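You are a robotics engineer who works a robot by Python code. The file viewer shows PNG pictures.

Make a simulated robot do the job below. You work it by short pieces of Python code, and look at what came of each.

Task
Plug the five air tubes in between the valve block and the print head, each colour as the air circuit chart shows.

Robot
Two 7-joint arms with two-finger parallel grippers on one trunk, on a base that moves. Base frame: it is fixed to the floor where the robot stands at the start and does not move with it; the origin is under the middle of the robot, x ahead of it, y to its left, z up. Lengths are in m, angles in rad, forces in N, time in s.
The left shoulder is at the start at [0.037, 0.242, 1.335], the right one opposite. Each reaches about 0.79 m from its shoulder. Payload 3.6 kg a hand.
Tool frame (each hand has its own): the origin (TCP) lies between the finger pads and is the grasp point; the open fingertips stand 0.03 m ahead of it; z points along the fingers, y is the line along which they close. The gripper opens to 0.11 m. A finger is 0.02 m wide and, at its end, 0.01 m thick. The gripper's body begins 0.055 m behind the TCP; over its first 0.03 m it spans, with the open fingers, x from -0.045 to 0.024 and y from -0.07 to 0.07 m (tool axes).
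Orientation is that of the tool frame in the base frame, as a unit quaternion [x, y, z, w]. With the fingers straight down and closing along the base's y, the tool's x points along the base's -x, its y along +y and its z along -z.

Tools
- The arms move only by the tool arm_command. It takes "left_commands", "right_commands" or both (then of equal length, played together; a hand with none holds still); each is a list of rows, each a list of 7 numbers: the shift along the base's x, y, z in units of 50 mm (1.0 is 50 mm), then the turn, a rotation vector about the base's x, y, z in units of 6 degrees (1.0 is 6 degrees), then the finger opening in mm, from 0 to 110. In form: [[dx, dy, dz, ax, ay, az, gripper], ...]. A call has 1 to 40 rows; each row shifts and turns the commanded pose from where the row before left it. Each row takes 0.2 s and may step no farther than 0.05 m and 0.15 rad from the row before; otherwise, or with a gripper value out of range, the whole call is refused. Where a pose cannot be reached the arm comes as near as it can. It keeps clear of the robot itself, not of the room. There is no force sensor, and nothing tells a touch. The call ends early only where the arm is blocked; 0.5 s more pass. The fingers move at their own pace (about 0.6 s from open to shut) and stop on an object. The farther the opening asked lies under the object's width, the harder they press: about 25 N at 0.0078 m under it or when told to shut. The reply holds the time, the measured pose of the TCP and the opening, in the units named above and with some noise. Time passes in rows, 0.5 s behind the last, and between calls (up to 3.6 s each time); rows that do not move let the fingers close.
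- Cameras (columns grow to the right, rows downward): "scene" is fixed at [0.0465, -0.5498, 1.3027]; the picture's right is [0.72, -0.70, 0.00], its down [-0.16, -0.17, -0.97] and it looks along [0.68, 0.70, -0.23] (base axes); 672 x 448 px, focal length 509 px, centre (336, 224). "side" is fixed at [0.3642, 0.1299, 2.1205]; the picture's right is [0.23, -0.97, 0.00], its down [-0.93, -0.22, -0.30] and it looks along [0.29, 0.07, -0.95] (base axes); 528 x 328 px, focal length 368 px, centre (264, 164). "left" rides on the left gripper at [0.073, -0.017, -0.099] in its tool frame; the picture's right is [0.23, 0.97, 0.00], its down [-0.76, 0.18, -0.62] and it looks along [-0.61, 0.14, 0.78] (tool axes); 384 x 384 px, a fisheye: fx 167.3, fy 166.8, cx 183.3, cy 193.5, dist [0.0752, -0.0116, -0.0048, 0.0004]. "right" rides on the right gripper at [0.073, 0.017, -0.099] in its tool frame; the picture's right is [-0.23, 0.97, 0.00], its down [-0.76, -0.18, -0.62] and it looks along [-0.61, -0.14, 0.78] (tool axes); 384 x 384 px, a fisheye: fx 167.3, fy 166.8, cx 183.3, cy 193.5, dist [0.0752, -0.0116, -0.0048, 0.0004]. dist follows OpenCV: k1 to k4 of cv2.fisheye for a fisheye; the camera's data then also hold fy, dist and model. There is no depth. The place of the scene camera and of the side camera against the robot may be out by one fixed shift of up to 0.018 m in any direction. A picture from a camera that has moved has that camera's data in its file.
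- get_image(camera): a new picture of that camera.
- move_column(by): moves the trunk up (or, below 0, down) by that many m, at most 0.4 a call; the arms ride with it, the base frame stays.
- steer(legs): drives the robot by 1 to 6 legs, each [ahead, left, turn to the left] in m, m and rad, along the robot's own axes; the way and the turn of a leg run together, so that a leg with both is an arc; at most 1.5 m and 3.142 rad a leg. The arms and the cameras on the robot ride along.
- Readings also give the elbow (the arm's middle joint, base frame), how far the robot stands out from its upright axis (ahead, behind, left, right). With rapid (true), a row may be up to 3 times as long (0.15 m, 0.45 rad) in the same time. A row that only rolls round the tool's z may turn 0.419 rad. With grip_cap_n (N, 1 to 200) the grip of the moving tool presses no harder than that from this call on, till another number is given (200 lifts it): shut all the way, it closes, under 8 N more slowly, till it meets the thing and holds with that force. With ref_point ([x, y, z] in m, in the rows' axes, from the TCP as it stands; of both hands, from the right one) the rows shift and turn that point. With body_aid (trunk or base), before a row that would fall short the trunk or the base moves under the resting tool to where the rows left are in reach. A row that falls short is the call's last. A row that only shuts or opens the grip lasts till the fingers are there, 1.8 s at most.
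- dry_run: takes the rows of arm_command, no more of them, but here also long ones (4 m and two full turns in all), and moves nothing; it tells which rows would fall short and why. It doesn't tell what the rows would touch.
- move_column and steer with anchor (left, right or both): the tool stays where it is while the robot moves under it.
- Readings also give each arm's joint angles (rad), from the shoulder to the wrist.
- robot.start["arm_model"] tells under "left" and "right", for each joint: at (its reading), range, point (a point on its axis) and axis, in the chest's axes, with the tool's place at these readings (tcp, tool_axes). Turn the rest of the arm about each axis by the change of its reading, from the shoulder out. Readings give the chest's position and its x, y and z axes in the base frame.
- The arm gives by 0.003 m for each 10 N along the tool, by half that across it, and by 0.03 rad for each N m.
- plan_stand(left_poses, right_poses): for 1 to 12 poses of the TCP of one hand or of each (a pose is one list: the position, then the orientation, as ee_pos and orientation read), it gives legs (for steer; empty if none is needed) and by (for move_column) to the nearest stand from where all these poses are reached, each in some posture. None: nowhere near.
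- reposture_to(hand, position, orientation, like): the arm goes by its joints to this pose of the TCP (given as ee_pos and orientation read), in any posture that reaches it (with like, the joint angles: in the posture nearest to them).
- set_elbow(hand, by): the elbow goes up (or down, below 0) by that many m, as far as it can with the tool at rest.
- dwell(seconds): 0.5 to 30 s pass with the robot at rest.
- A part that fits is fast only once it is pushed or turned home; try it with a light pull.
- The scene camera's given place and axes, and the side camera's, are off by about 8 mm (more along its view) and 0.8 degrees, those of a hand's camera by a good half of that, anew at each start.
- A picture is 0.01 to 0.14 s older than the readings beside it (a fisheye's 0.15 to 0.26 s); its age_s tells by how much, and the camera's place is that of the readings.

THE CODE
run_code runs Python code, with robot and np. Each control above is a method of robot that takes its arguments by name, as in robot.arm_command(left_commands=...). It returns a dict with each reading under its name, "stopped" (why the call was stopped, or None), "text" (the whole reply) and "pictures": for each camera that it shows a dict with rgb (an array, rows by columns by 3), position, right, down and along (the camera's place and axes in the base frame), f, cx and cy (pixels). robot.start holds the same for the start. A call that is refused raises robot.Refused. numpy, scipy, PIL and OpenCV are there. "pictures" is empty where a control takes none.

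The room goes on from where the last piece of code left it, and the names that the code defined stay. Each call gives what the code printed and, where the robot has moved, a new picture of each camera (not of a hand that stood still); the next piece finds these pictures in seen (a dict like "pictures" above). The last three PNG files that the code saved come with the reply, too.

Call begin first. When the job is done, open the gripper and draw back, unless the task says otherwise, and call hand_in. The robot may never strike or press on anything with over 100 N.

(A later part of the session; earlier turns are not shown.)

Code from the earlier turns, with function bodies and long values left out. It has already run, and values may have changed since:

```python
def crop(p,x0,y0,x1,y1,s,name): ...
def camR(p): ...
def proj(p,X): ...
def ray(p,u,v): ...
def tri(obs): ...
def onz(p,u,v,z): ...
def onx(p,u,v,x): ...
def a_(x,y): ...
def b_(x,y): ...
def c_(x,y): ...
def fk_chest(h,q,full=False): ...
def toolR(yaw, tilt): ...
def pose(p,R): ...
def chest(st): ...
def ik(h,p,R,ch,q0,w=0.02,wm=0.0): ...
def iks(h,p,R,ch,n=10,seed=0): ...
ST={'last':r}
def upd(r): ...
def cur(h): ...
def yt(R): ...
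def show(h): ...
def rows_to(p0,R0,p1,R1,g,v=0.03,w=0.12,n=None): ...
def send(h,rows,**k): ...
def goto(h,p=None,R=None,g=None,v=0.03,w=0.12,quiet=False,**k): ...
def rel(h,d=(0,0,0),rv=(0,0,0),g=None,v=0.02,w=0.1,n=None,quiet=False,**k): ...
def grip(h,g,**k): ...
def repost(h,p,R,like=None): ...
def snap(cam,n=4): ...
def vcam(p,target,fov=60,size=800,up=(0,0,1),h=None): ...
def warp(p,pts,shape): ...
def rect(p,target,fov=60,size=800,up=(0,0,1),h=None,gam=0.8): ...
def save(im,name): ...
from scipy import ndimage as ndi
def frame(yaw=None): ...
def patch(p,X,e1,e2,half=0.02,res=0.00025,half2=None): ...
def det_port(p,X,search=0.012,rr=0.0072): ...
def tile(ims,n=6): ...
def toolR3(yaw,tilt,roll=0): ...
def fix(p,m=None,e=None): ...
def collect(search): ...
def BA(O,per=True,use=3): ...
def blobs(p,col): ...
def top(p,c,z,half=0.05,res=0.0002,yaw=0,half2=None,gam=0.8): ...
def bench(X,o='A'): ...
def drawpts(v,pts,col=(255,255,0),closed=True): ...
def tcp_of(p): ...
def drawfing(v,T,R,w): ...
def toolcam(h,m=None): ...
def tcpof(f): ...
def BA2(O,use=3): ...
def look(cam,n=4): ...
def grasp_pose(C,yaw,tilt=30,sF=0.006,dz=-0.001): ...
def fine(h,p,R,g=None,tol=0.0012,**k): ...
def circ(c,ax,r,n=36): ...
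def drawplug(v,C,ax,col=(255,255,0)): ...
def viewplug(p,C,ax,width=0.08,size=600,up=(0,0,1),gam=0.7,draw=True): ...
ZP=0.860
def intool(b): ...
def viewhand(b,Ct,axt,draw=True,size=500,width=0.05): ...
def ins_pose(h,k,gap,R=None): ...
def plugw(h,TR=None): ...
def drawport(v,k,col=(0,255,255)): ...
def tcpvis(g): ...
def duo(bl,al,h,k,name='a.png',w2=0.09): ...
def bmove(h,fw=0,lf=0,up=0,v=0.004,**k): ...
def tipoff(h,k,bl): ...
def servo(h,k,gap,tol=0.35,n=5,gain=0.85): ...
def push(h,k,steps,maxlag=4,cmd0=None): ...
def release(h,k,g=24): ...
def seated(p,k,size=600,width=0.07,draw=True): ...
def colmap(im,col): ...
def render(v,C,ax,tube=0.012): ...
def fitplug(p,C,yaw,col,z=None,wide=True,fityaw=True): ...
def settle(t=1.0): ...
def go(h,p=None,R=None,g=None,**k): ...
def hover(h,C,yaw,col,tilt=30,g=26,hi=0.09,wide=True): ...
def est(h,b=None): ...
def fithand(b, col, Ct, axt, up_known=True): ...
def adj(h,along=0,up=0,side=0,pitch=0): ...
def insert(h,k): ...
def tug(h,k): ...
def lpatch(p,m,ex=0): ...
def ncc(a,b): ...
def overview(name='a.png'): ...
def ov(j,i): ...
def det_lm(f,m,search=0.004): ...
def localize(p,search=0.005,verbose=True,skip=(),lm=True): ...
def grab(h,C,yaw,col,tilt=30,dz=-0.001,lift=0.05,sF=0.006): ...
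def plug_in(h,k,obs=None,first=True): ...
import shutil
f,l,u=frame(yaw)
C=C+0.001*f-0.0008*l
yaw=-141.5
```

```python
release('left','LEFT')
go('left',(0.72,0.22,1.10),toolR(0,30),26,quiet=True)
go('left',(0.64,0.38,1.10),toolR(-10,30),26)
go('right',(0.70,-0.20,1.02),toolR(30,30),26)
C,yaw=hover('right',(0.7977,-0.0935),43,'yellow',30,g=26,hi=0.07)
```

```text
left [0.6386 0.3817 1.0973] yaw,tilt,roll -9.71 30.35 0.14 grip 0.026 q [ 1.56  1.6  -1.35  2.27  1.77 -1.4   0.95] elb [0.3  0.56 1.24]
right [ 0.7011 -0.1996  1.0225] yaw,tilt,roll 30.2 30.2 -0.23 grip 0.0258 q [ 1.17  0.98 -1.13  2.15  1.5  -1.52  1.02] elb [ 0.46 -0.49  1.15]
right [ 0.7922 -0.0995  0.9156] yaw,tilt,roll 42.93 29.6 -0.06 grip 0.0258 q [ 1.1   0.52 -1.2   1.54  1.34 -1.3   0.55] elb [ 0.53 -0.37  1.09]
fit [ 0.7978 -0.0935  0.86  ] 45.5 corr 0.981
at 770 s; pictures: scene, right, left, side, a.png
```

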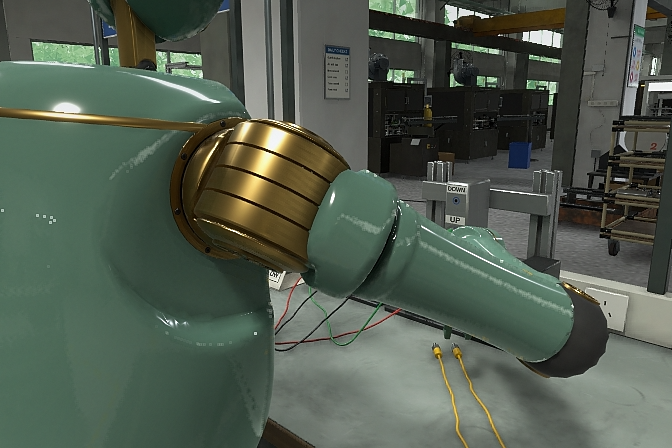

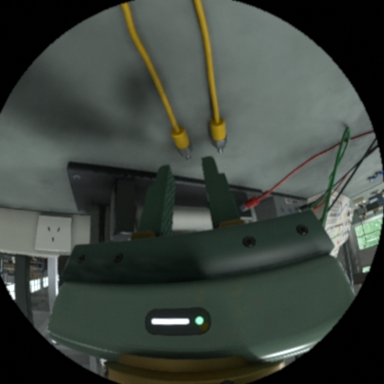

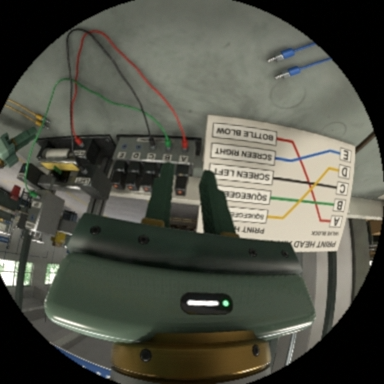

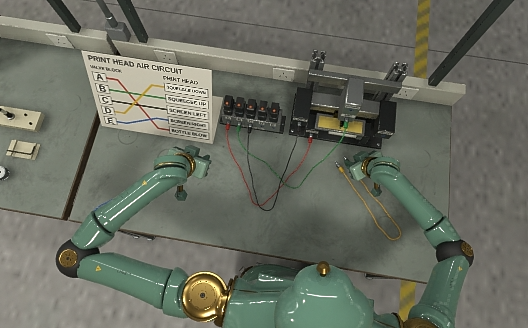

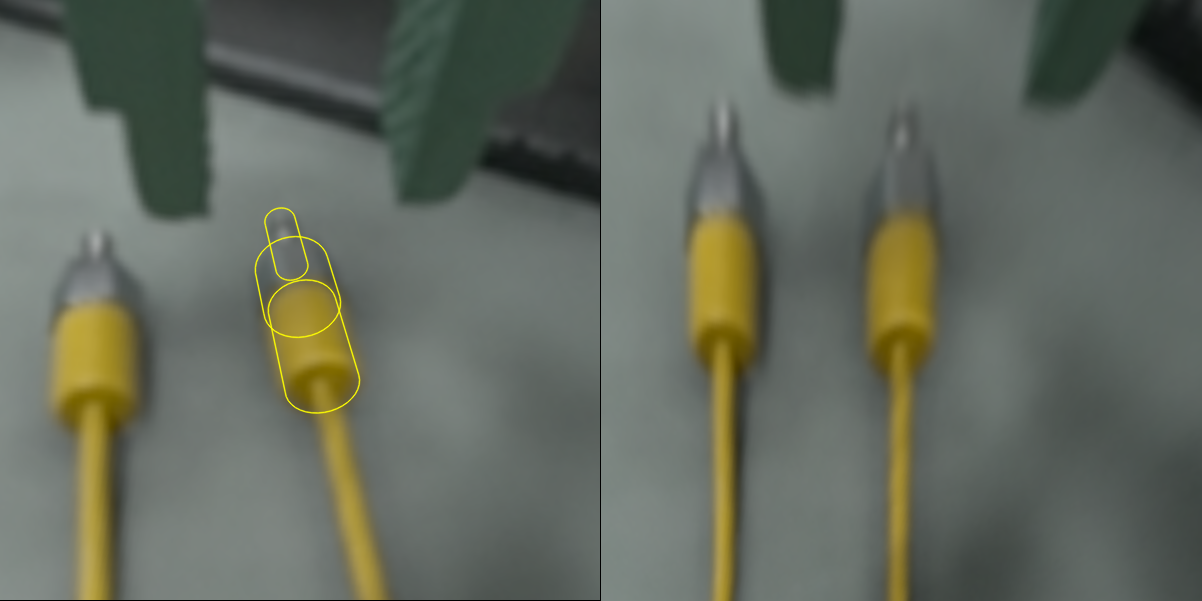

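```python
grab('right',C,yaw,'yellow',30)
shutil.copy('a.png','c.png')
if 0.011<ST['last']['right_grip_width']<0.0135:
    adj('right',1.0,0)
    go('right',(0.76,-0.13,1.03),toolR(25,30),v=0.015,w=0.07)
    go('right',(0.76,-0.10,1.16),toolR(5,30),v=0.015,w=0.07)
    T,R=ins_pose('right','DOWN',0.05)
    go('right',T+[0,0,0.005],R,v=0.015,w=0.07)
    T,R=ins_pose('right','DOWN',0.02)
    go('right',T,R,v=0.01)
    overview('b.png')
    bl=localize(look('right'));duo(bl,None,'right','DOWN','d.png')
```

```text
err [ 0.1 -0.6  0.5]
fit [ 0.7967 -0.0952  0.86  ] 45.5 corr 0.987
b0 Ct [ 0.0065 -0.0008  0.0245]
grasp err [ 0.1  0.4 -0.8] Ct [0.0045 0.     0.0253] w 0.012
(array([0.0041, 0.    , 0.0262]), array([-0.8662,  0.    ,  0.4998]))
w 0.012
(array([0.0033, 0.    , 0.0267]), array([-0.8662,  0.    ,  0.4998]))
right [ 0.7597 -0.13    1.03  ] yaw,tilt,roll 25.33 30.15 -0.13 grip 0.012 q [ 1.28  0.68 -1.18  1.9   1.47 -1.65  1.18] elb [ 0.53 -0.42  1.14]
right [ 0.7594 -0.0986  1.1622] yaw,tilt,roll 4.7 30.06 0.28 grip 0.0119 q [ 1.69  0.51 -1.28  1.82  1.84 -2.03  1.83] elb [ 0.57 -0.37  1.25]
right [ 0.774  -0.0327  1.1556] yaw,tilt,roll 3.0 30.01 -0.33 grip 0.0119 q [ 1.72  0.29 -1.34  1.63  1.79 -2.02  1.89] elb [ 0.59 -0.3   1.25]
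right [ 0.806  -0.03    1.1509] yaw,tilt,roll 2.93 30.06 0.28 grip 0.012 q [ 1.68  0.24 -1.31  1.48  1.72 -1.96  1.76] elb [ 0.59 -0.29  1.24]
loc right ['lLEFT', 'lRIGHT', 'lBLOW'] e [ 0.11  0.36  0.31 -0.05 -0.24  0.42] res [ 0.06 -0.07  0.03  0.05 -0.03  0.04] sd [0.48 0.52 0.5 ]
tip in port frame mm [-18.17  -0.28  -1.09] axis [-0.01 -0.1 ]
at 800 s; pictures: scene, right, side, c.png, b.png, d.png
```

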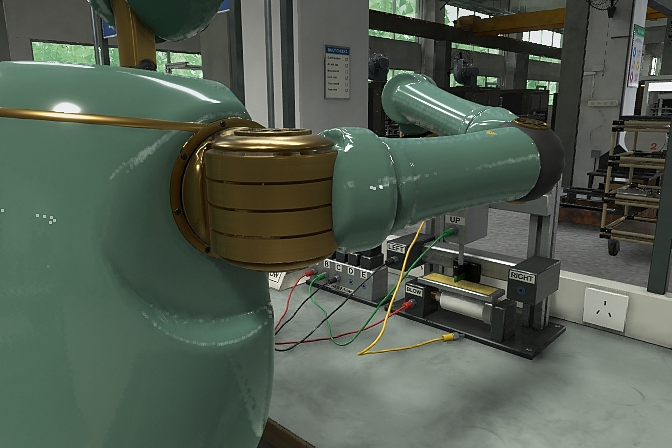

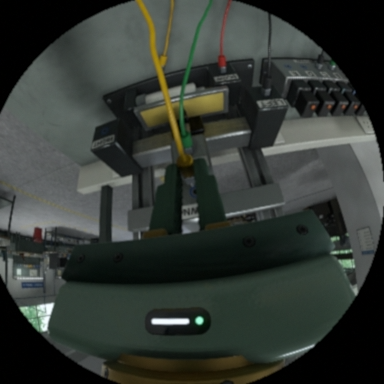

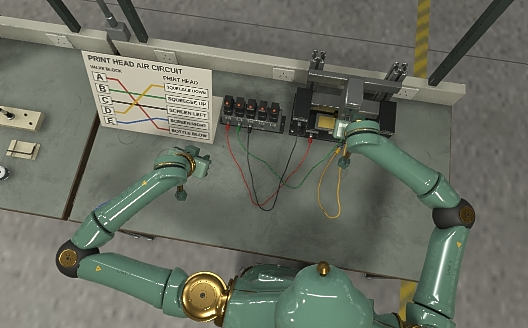

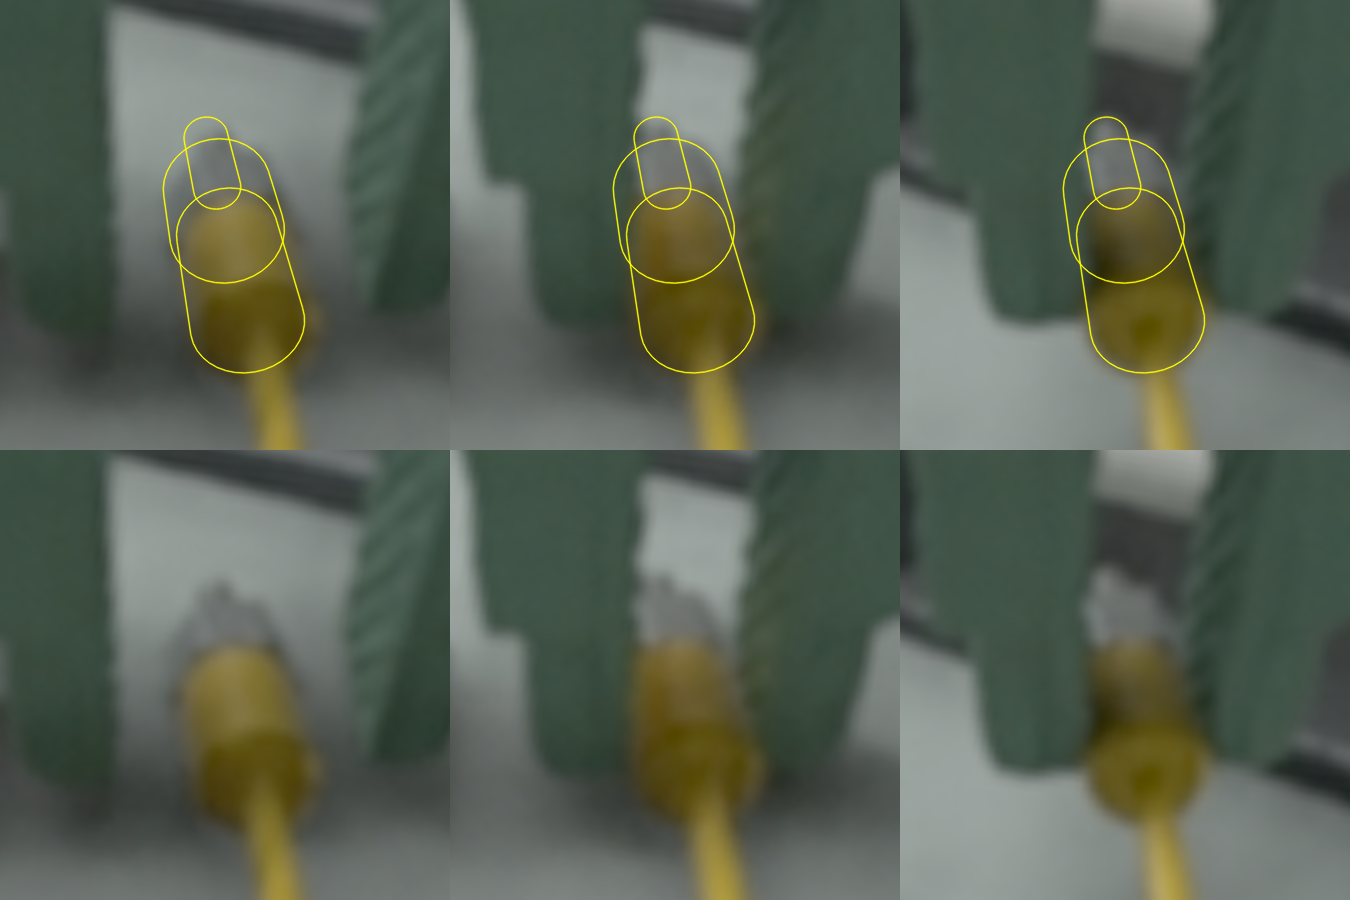

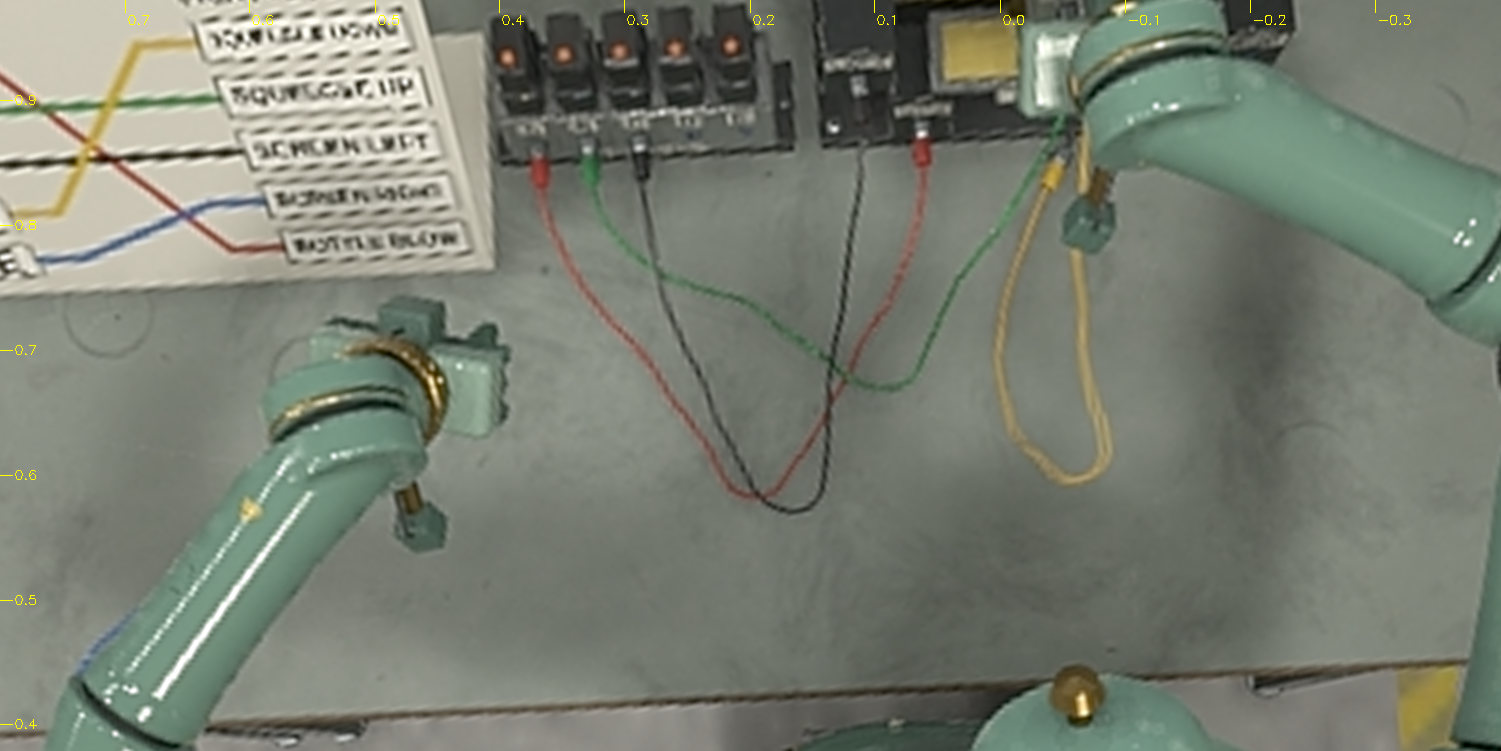

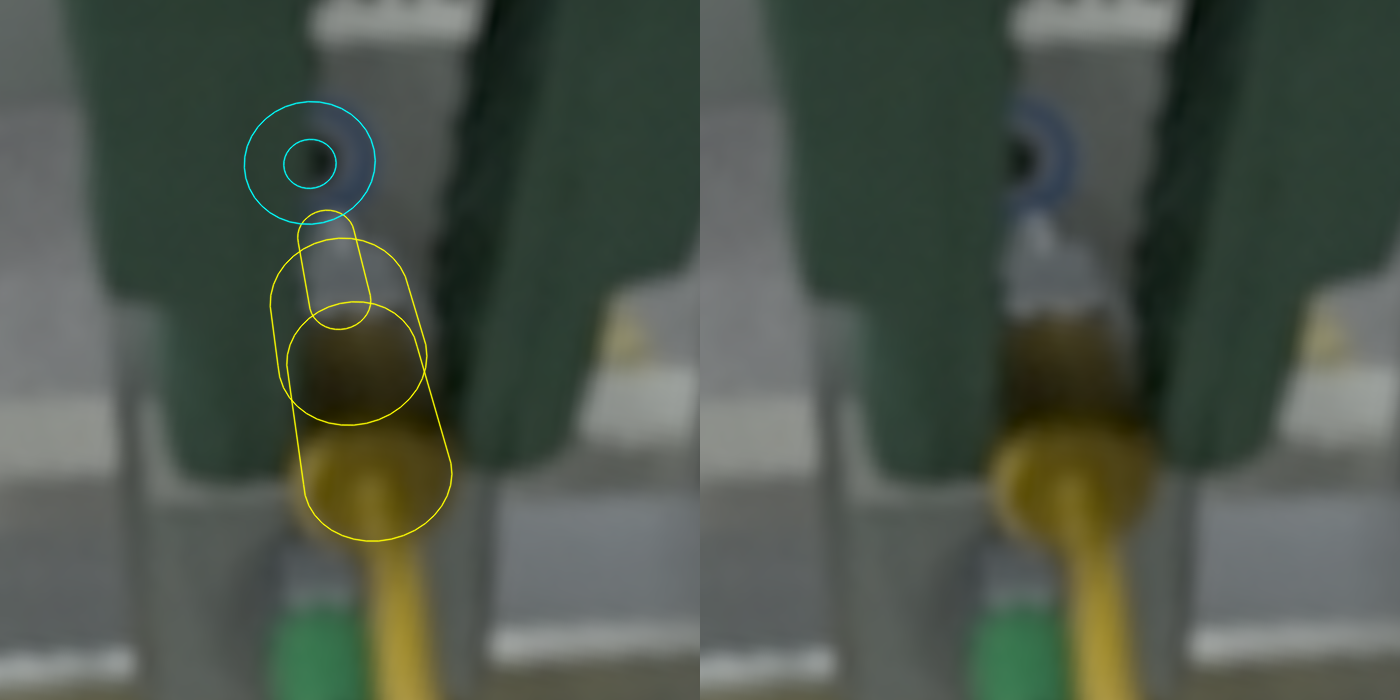

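```python
adj('right',-0.6,-0.2)
ok=plug_in('right','DOWN')
```

```text
(array([0.0039, 0.    , 0.0266]), array([-0.8662,  0.    ,  0.4998]))
 tip [-18.76  -0.26  -1.31] ['lLEFT', 'lRIGHT', 'lBLOW']
 tip [-11.58  -0.17   0.67] ['lLEFT', 'lRIGHT', 'lBLOW']
 tip [-11.58  -0.17   0.67] ['lLEFT', 'lRIGHT', 'lBLOW']
 tip [-5.18  0.28  0.25] ['lLEFT', 'lRIGHT', 'lBLOW']
 tip [-5.19  0.29  0.27] ['lLEFT', 'lRIGHT', 'lBLOW']
 tip [-3.68  0.28 -0.44] ['lLEFT', 'lRIGHT', 'lBLOW']
 tip [-3.65  0.32 -0.47] ['lLEFT', 'lRIGHT', 'lBLOW']
 tip [-2.96  0.46 -0.12] ['lLEFT', 'lRIGHT', 'lBLOW']
cmd 0.0 tip [0.21 0.46 0.5 ] lag -0.2 ytr [ 2.97 30.    0.33] w 0.012 3
cmd 3.0 tip [ 2.81 -0.08  0.56] lag 0.2 ytr [ 3.11 30.04  0.4 ] w 0.012 2
cmd 6.0 tip [ 4.58 -0.17  0.79] lag 1.5 ytr [ 3.11 29.69  0.39] w 0.012 3
cmd 9.0 tip [ 7.05 -0.13  0.52] lag 2.0 ytr [ 3.01 29.89  0.48] w 0.012 1
cmd 12.0 tip [9.4  0.3  0.57] lag 2.6 ytr [ 3.32 29.78  0.08] w 0.012 2
cmd 15.0 tip [11.58  0.46  0.15] lag 3.5 ytr [ 3.17 29.54 -0.01] w 0.012 2
cmd 18.0 tip [14.93  0.03  0.61] lag 3.1 ytr [ 3.15 29.75 -0.04] w 0.012 1
cmd 20.0 tip [15.36 -0.14  0.15] lag 4.7 ytr [ 3.17 29.28  0.12] w 0.012 2
cmd 22.0 tip [14.75 -0.02  0.96] lag 7.3 ytr [ 3.15 29.   -0.03] w 0.012 1
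home
home 14.75 pulled 14.86 pushed 15.54 eased 15.79
tip in port frame mm [15.79  0.66 -0.02] axis [ 0.27 -0.16]
at 838 s; pictures: scene, right, side, b.png, a.png
```

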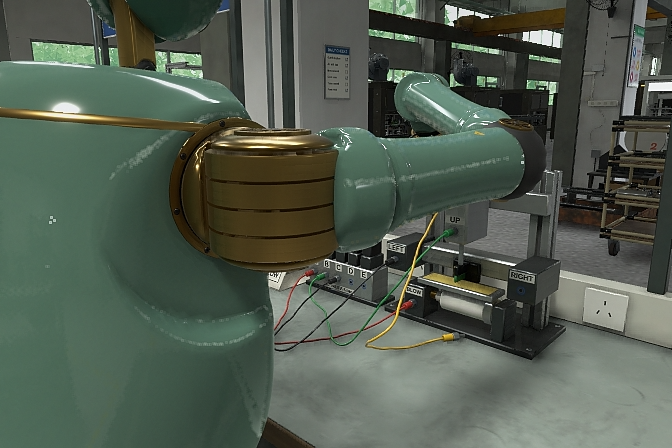

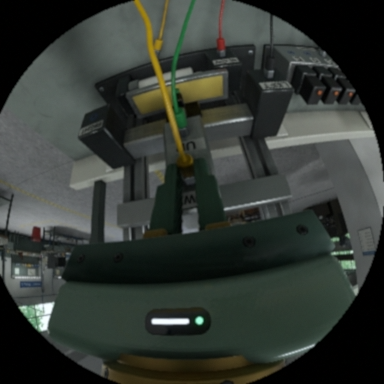

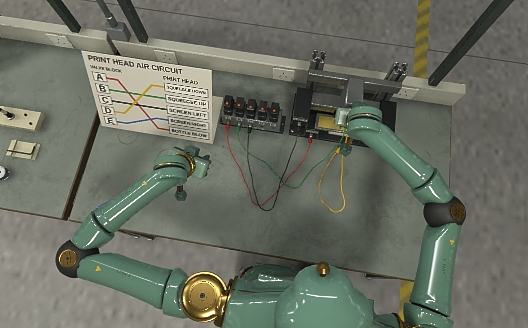

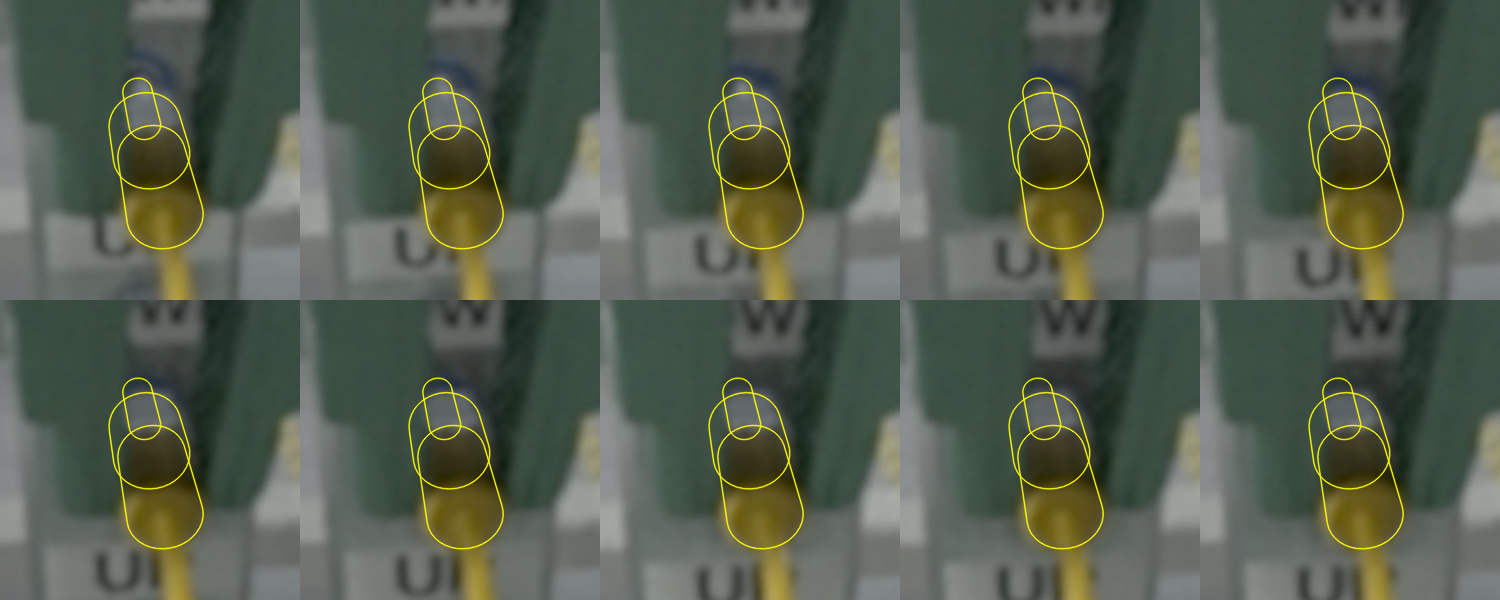

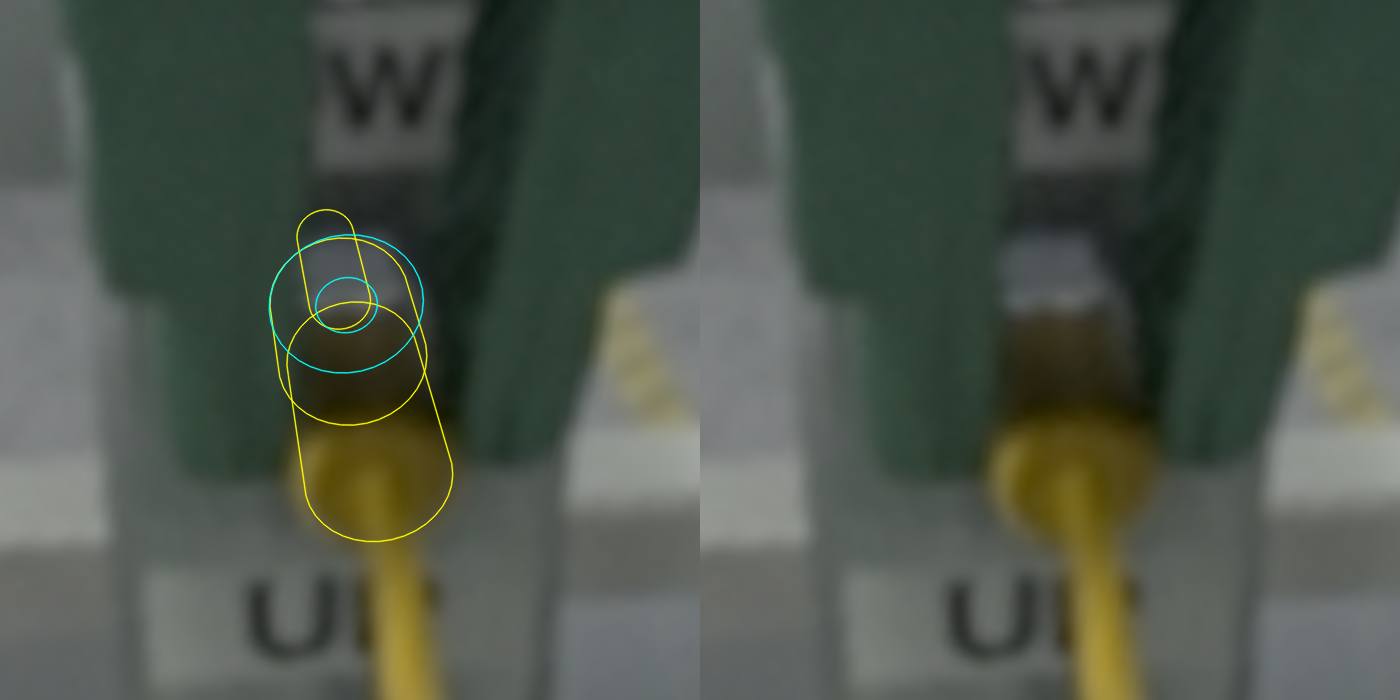

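```python
release('right','DOWN')
go('right',(0.74,-0.18,1.18),toolR(20,30),26,quiet=True)
go('right',(0.74,-0.19,0.98),toolR(55,40),90)
b=localize(look('right',6));save(rect(b,(0.78,-0.02,0.96),85,1000),'a.png');save(top(b,(0.79,-0.04),ZP,half=0.11,res=0.00025),'c.png')
overview('b.png')
```

```text
!! off by [-0.005   0.0001 -0.0029]
right [ 0.735  -0.1899  0.9771] yaw,tilt,roll 54.76 40.01 -0.32 grip 0.0902 q [ 0.87  0.91 -0.88  1.89  1.59 -1.21  0.13] elb [ 0.44 -0.47  1.1 ]
loc right [] e [0. 0. 0. 0. 0. 0.] res [] sd [1. 1. 1.]
at 853 s; pictures: scene, right, side, a.png, c.png, b.png
```

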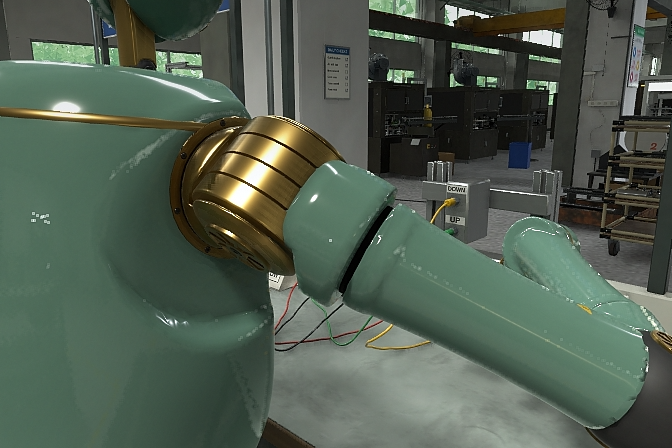

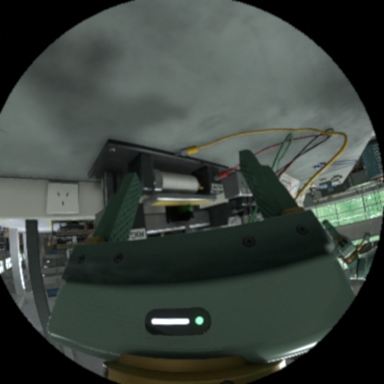

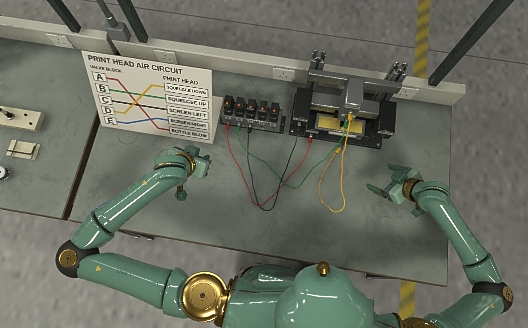

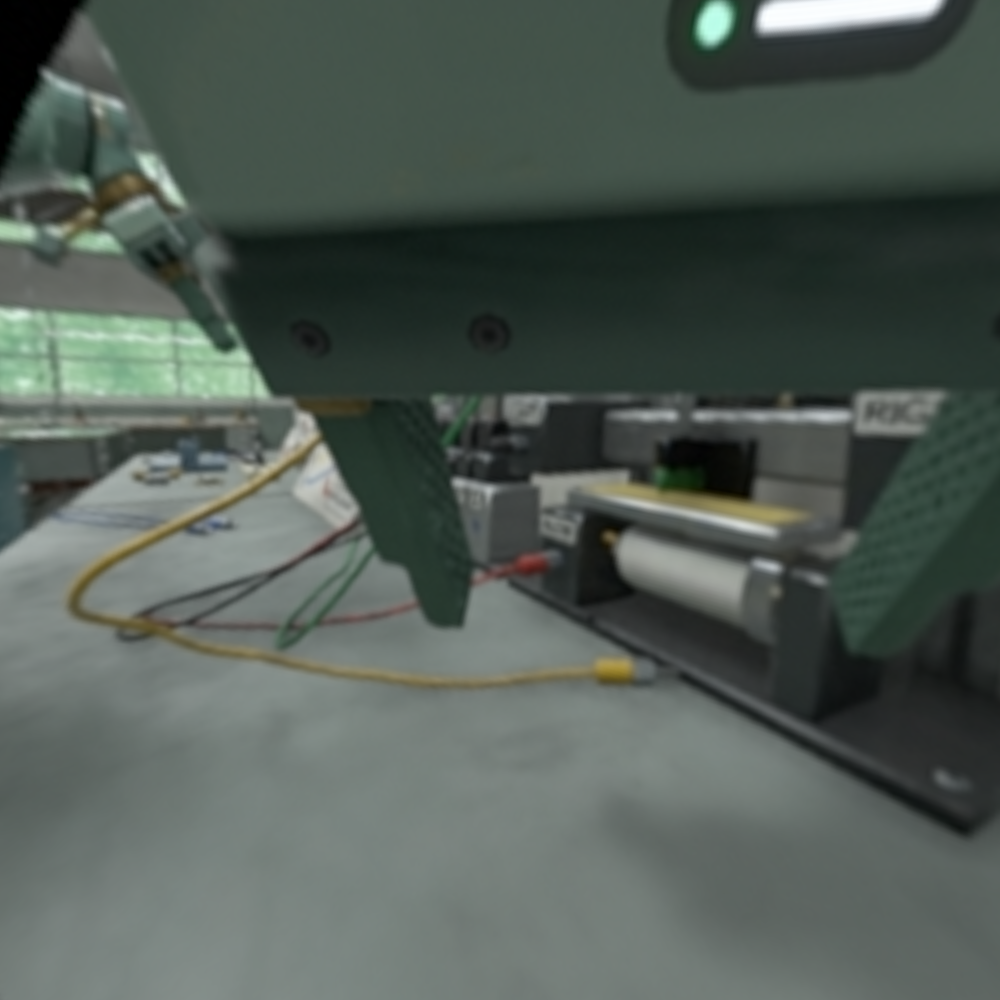

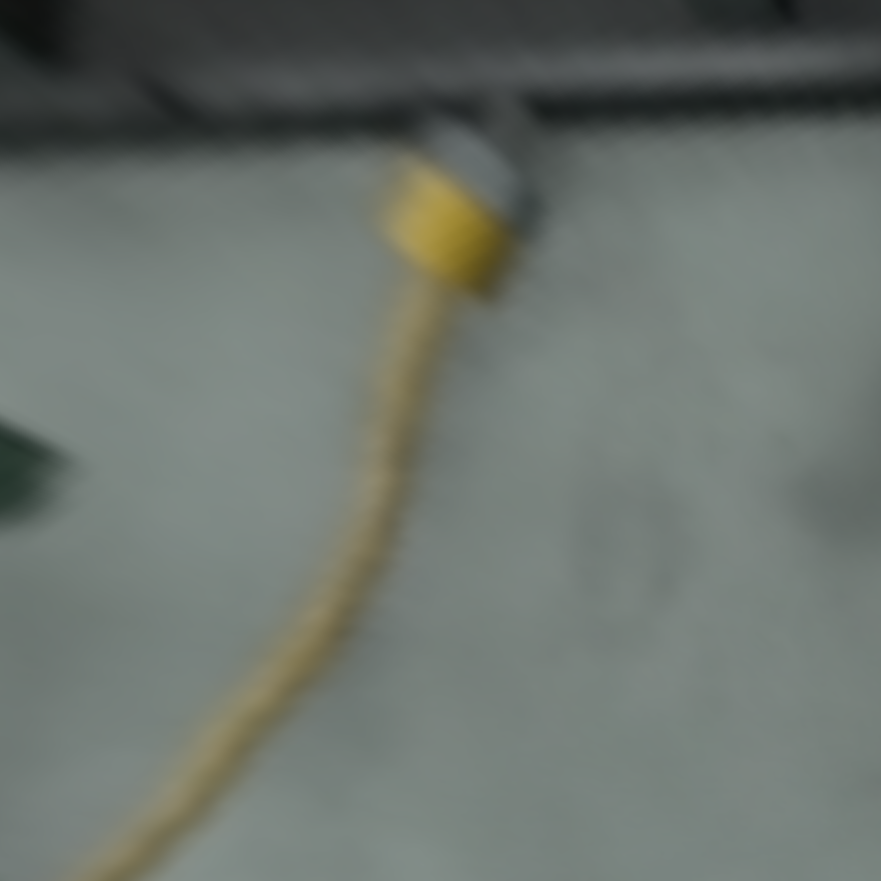

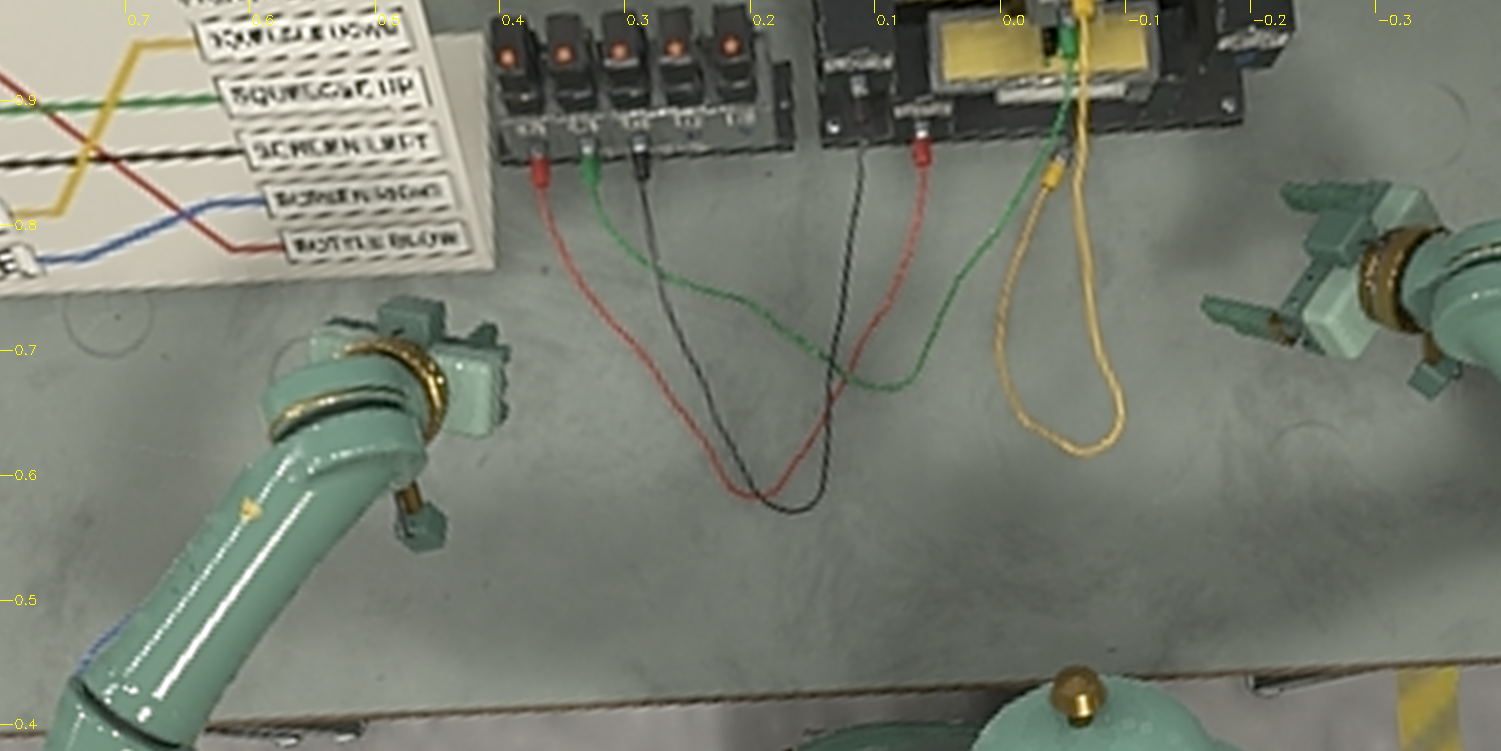

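```python
b_low=b
go('right',(0.75,-0.20,1.16),toolR(70,40),100)
b_hi=look('right',5);Sn=fix(snap('scene',3));Dn=fix(snap('side',3))
def trace(col,views,box,thr=0.35):
    cm=[colmap(v['f32'],col) for v in views];m=colmap(Dn['f32'],col);x0,y0,x1,y1=box;out=[]
    for v_ in range(y0,y1,4):
        row=m[v_,x0:x1]
        for j in range(1,len(row)-1):
            if row[j]>thr and row[j]>=row[j-1] and row[j]>row[j+1]:
                uu=x0+j+(row[j+1]-row[j-1])/(row[j-1]+row[j]+row[j+1]);zs=np.arange(0.853,1.14,0.002);X=np.array([onz(Dn,uu,v_,z) for z in zs])
                sc=sum(ndi.map_coordinates(c,proj(v,X)[:,::-1].T,order=1) for c,v in zip(cm,views));i=sc.argmax();out.append(np.r_[X[i],sc[i]])
    return np.array(out)
print(trace('yellow',[b_low,b_hi,Sn],(310,136,360,216)).round(3))
print(trace('green',[b_low,b_hi,Sn],(295,136,350,190),0.25).round(3))
save(rect(b_hi,(0.75,-0.02,0.98),75,900),'a.png')
```

```text
right [ 0.7524 -0.2011  1.1606] yaw,tilt,roll 70.3 39.84 0.13 grip 0.1002 q [ 1.36  0.86 -0.87  1.69  2.25 -1.71  0.06] elb [ 0.5  -0.46  1.18]
[[ 0.854 -0.031  0.963  1.061]
 [ 0.858 -0.045  0.961  1.271]
 [ 0.845  0.061  0.893  2.732]
 [ 0.841 -0.044  0.967  1.005]
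 [ 0.842 -0.052  0.967  1.281]
 [ 0.779 -0.026  1.083  0.756]
 [ 0.78  -0.031  1.085  0.915]
 [ 0.851 -0.041  0.855  2.758]
 [ 0.808 -0.048  0.979  0.973]
 [ 0.835 -0.045  0.859  3.   ]
 [ 0.834 -0.059  0.869  2.735]
 [ 0.817 -0.031  0.855  1.526]
 [ 0.819 -0.058  0.869  1.988]
 [ 0.8   -0.021  0.853  1.435]
 [ 0.8   -0.026  0.855  1.498]
 [ 0.802 -0.059  0.875  1.464]
 [ 0.783 -0.016  0.853  1.226]
 [ 0.786 -0.061  0.877  1.239]
 [ 0.767 -0.013  0.853  1.354]
 [ 0.77  -0.063  0.881  1.118]
 [ 0.751 -0.006  0.853  1.344]
 [ 0.755 -0.065  0.885  1.034]
 [ 0.733 -0.002  0.857  1.559]
 [ 0.702 -0.044  1.007  1.699]
 [ 0.703 -0.048  1.009  2.048]
 [ 0.717  0.002  0.861  1.502]
 [ 0.717 -0.002  0.863  1.397]
 [ 0.693 -0.047  0.997  1.393]
 [ 0.701  0.001  0.865  1.234]
 [ 0.681 -0.05   0.991  1.403]
 [ 0.685  0.     0.873  1.112]
 [ 0.671 -0.054  0.983  1.532]
 [ 0.671 -0.058  0.985  1.572]
 [ 0.669 -0.002  0.881  1.141]
 [ 0.66  -0.062  0.979  1.996]
 [ 0.646 -0.003  0.923  1.22 ]
 [ 0.649 -0.066  0.973  1.946]
 [ 0.65  -0.07   0.975  2.213]
 [ 0.639 -0.014  0.901  1.239]
 [ 0.639 -0.072  0.965  1.326]
 [ 0.624 -0.022  0.915  1.33 ]
 [ 0.628 -0.075  0.959  1.239]
 [ 0.627 -0.079  0.965  2.097]
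 [ 0.612 -0.038  0.925  1.591]
 [ 0.613 -0.044  0.927  2.042]
 [ 0.615 -0.072  0.953  1.615]
 [ 0.601 -0.055  0.933  1.671]
 [ 0.602 -0.064  0.939  1.36 ]]
[[ 0.817 -0.019  1.051  0.902]
 [ 0.817 -0.026  1.055  0.823]
 [ 0.805 -0.016  1.043  0.98 ]
 [ 0.805 -0.021  1.047  0.872]
 [ 0.803 -0.036  1.061  1.083]
 [ 0.794 -0.013  1.035  0.98 ]
 [ 0.783 -0.007  1.023  0.905]
 [ 0.773  0.001  1.009  1.14 ]
 [ 0.761 -0.01   1.049  0.915]
 [ 0.763  0.009  0.991  1.277]
 [ 0.754  0.017  0.971  1.553]
 [ 0.743  0.029  0.951  1.64 ]
 [ 0.732  0.041  0.931  1.507]
 [ 0.721  0.047  0.915  1.227]
 [ 0.71   0.053  0.899  1.158]
 [ 0.698  0.059  0.881  1.008]
 [ 0.686  0.066  0.867  1.109]]
at 862 s; pictures: scene, right, side, a.png
```

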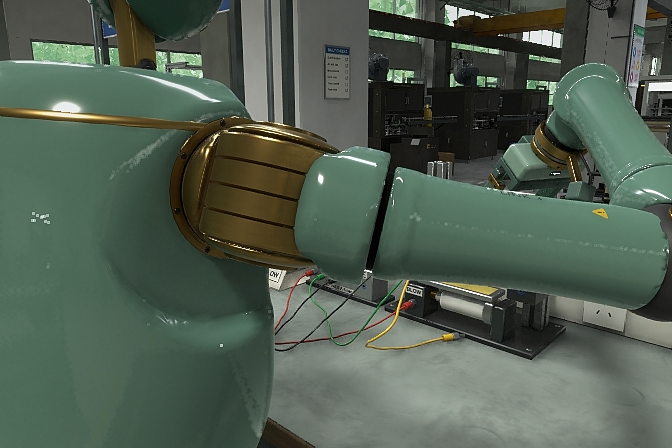

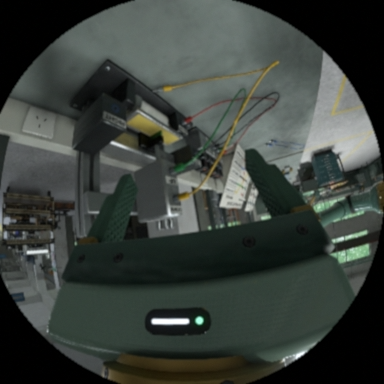

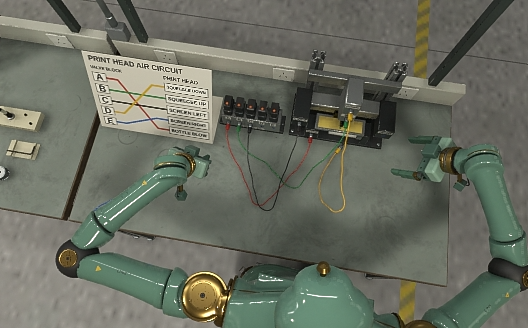

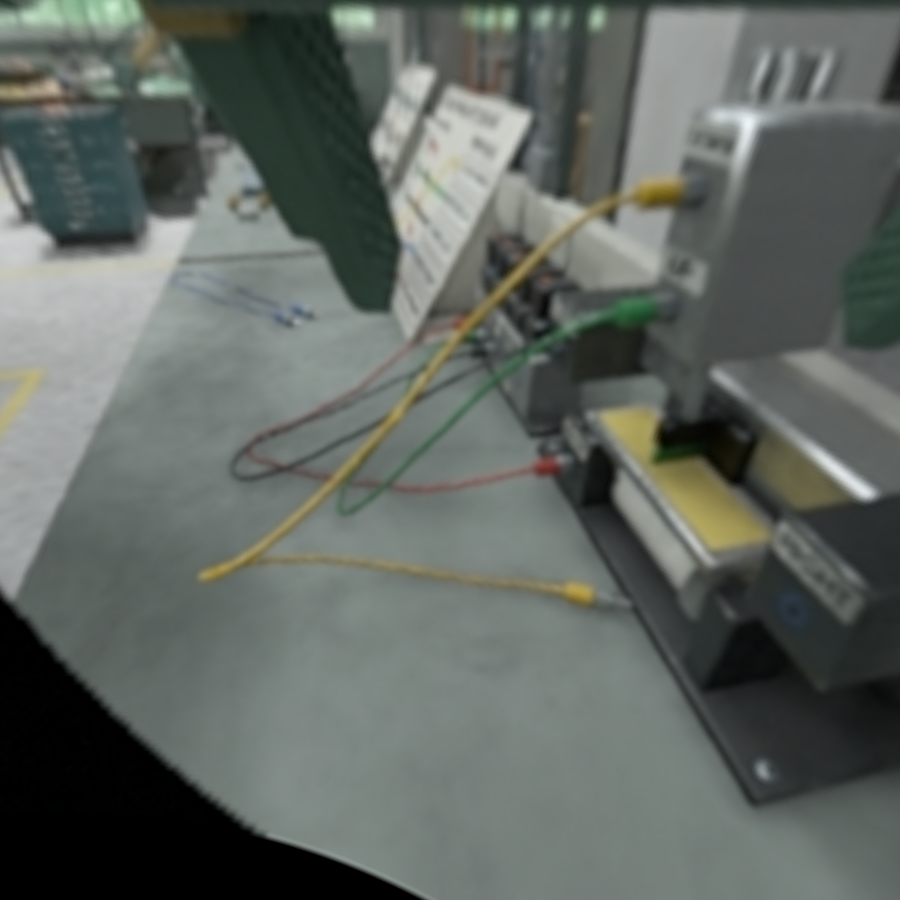

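```python
Rp=toolR3(-5,5,-20);Fp=np.array([0.68,-0.001,0.874])
Tp=Fp-0.022*Rp[:,2]
go('right',(0.64,-0.14,1.13),toolR(20,15),30,quiet=True)
go('right',(0.64,0.04,1.10),Rp,30)
go('right',Tp-0.05*Rp[:,2],Rp,30,v=0.015)
b=look('right',4);T,Rr=est('right',b)
v=rect(b,Fp,60,800);drawfing(v,Tp,Rp,0.03);drawpts(v,circ(Fp,np.array([1.,0,0]),0.002),(255,0,0));save(v,'a.png')
```

```text
right [0.6381 0.0415 1.0997] yaw,tilt,roll -4.96 5.28 -20.1 grip 0.0294 q [ 2.03 -0.13 -1.81  1.43  2.6  -2.11  2.27] elb [ 0.57 -0.17  1.33]
right [0.6753 0.0226 0.9419] yaw,tilt,roll -4.98 5.4 -20.09 grip 0.0294 q [ 1.63 -0.13 -1.9   1.27  2.13 -1.93  2.11] elb [ 0.59 -0.17  1.21]
at 876 s; pictures: scene, right, side, a.png
```

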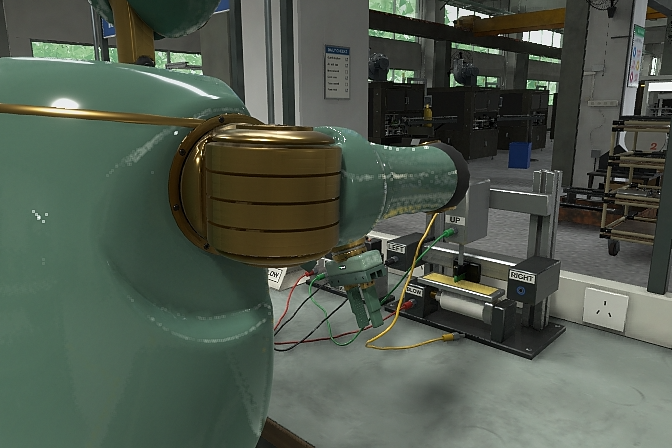

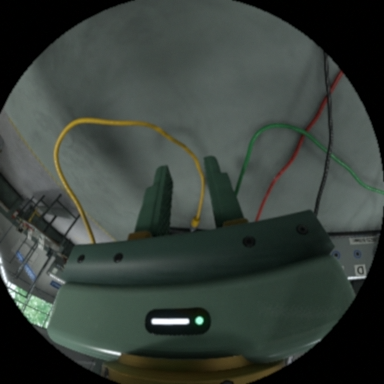

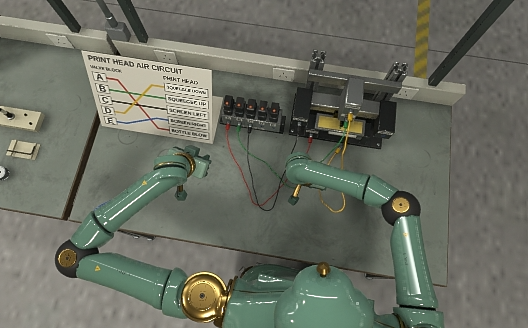

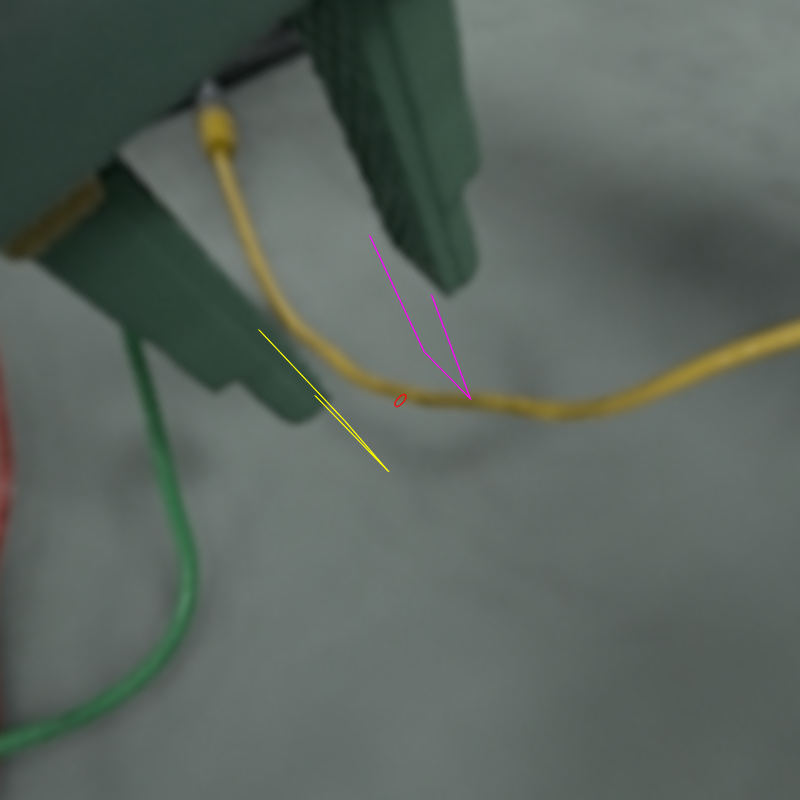

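```python
go('right',Tp,Rp,28,v=0.007)
grip('right',0.5);rel('right',n=2,quiet=True)
print(ST['last']['right_grip_width'])
if ST['last']['right_grip_width']>0.002:
    go('right',(0.61,-0.035,0.905),toolR3(10,5,-10),v=0.008,w=0.04)
    go('right',(0.585,-0.11,0.90),toolR3(45,5,0),v=0.008,w=0.05)
overview('b.png')
```

```text
right [0.6793 0.0069 0.8988] yaw,tilt,roll -5.31 5.24 -20.31 grip 0.0276 q [ 1.53 -0.1  -1.92  1.24  2.02 -1.88  2.07] elb [ 0.59 -0.18  1.18]
right [0.679  0.0064 0.8984] yaw,tilt,roll -5.29 5.11 -20.32 grip 0.003 q [ 1.53 -0.1  -1.92  1.24  2.02 -1.88  2.07] elb [ 0.59 -0.18  1.18]
0.003
right [ 0.6108 -0.0354  0.9019] yaw,tilt,roll 9.95 5.12 -9.66 grip 0.003 q [ 1.54  0.22 -1.9   1.84  1.76 -1.72  2.05] elb [ 0.59 -0.28  1.18]
right [ 0.5847 -0.1082  0.9019] yaw,tilt,roll 45.08 5.13 0.1 grip 0.003 q [ 1.45  0.62 -1.82  2.12  1.58 -1.53  1.25] elb [ 0.54 -0.4   1.16]
at 891 s; pictures: scene, right, side, b.png
```

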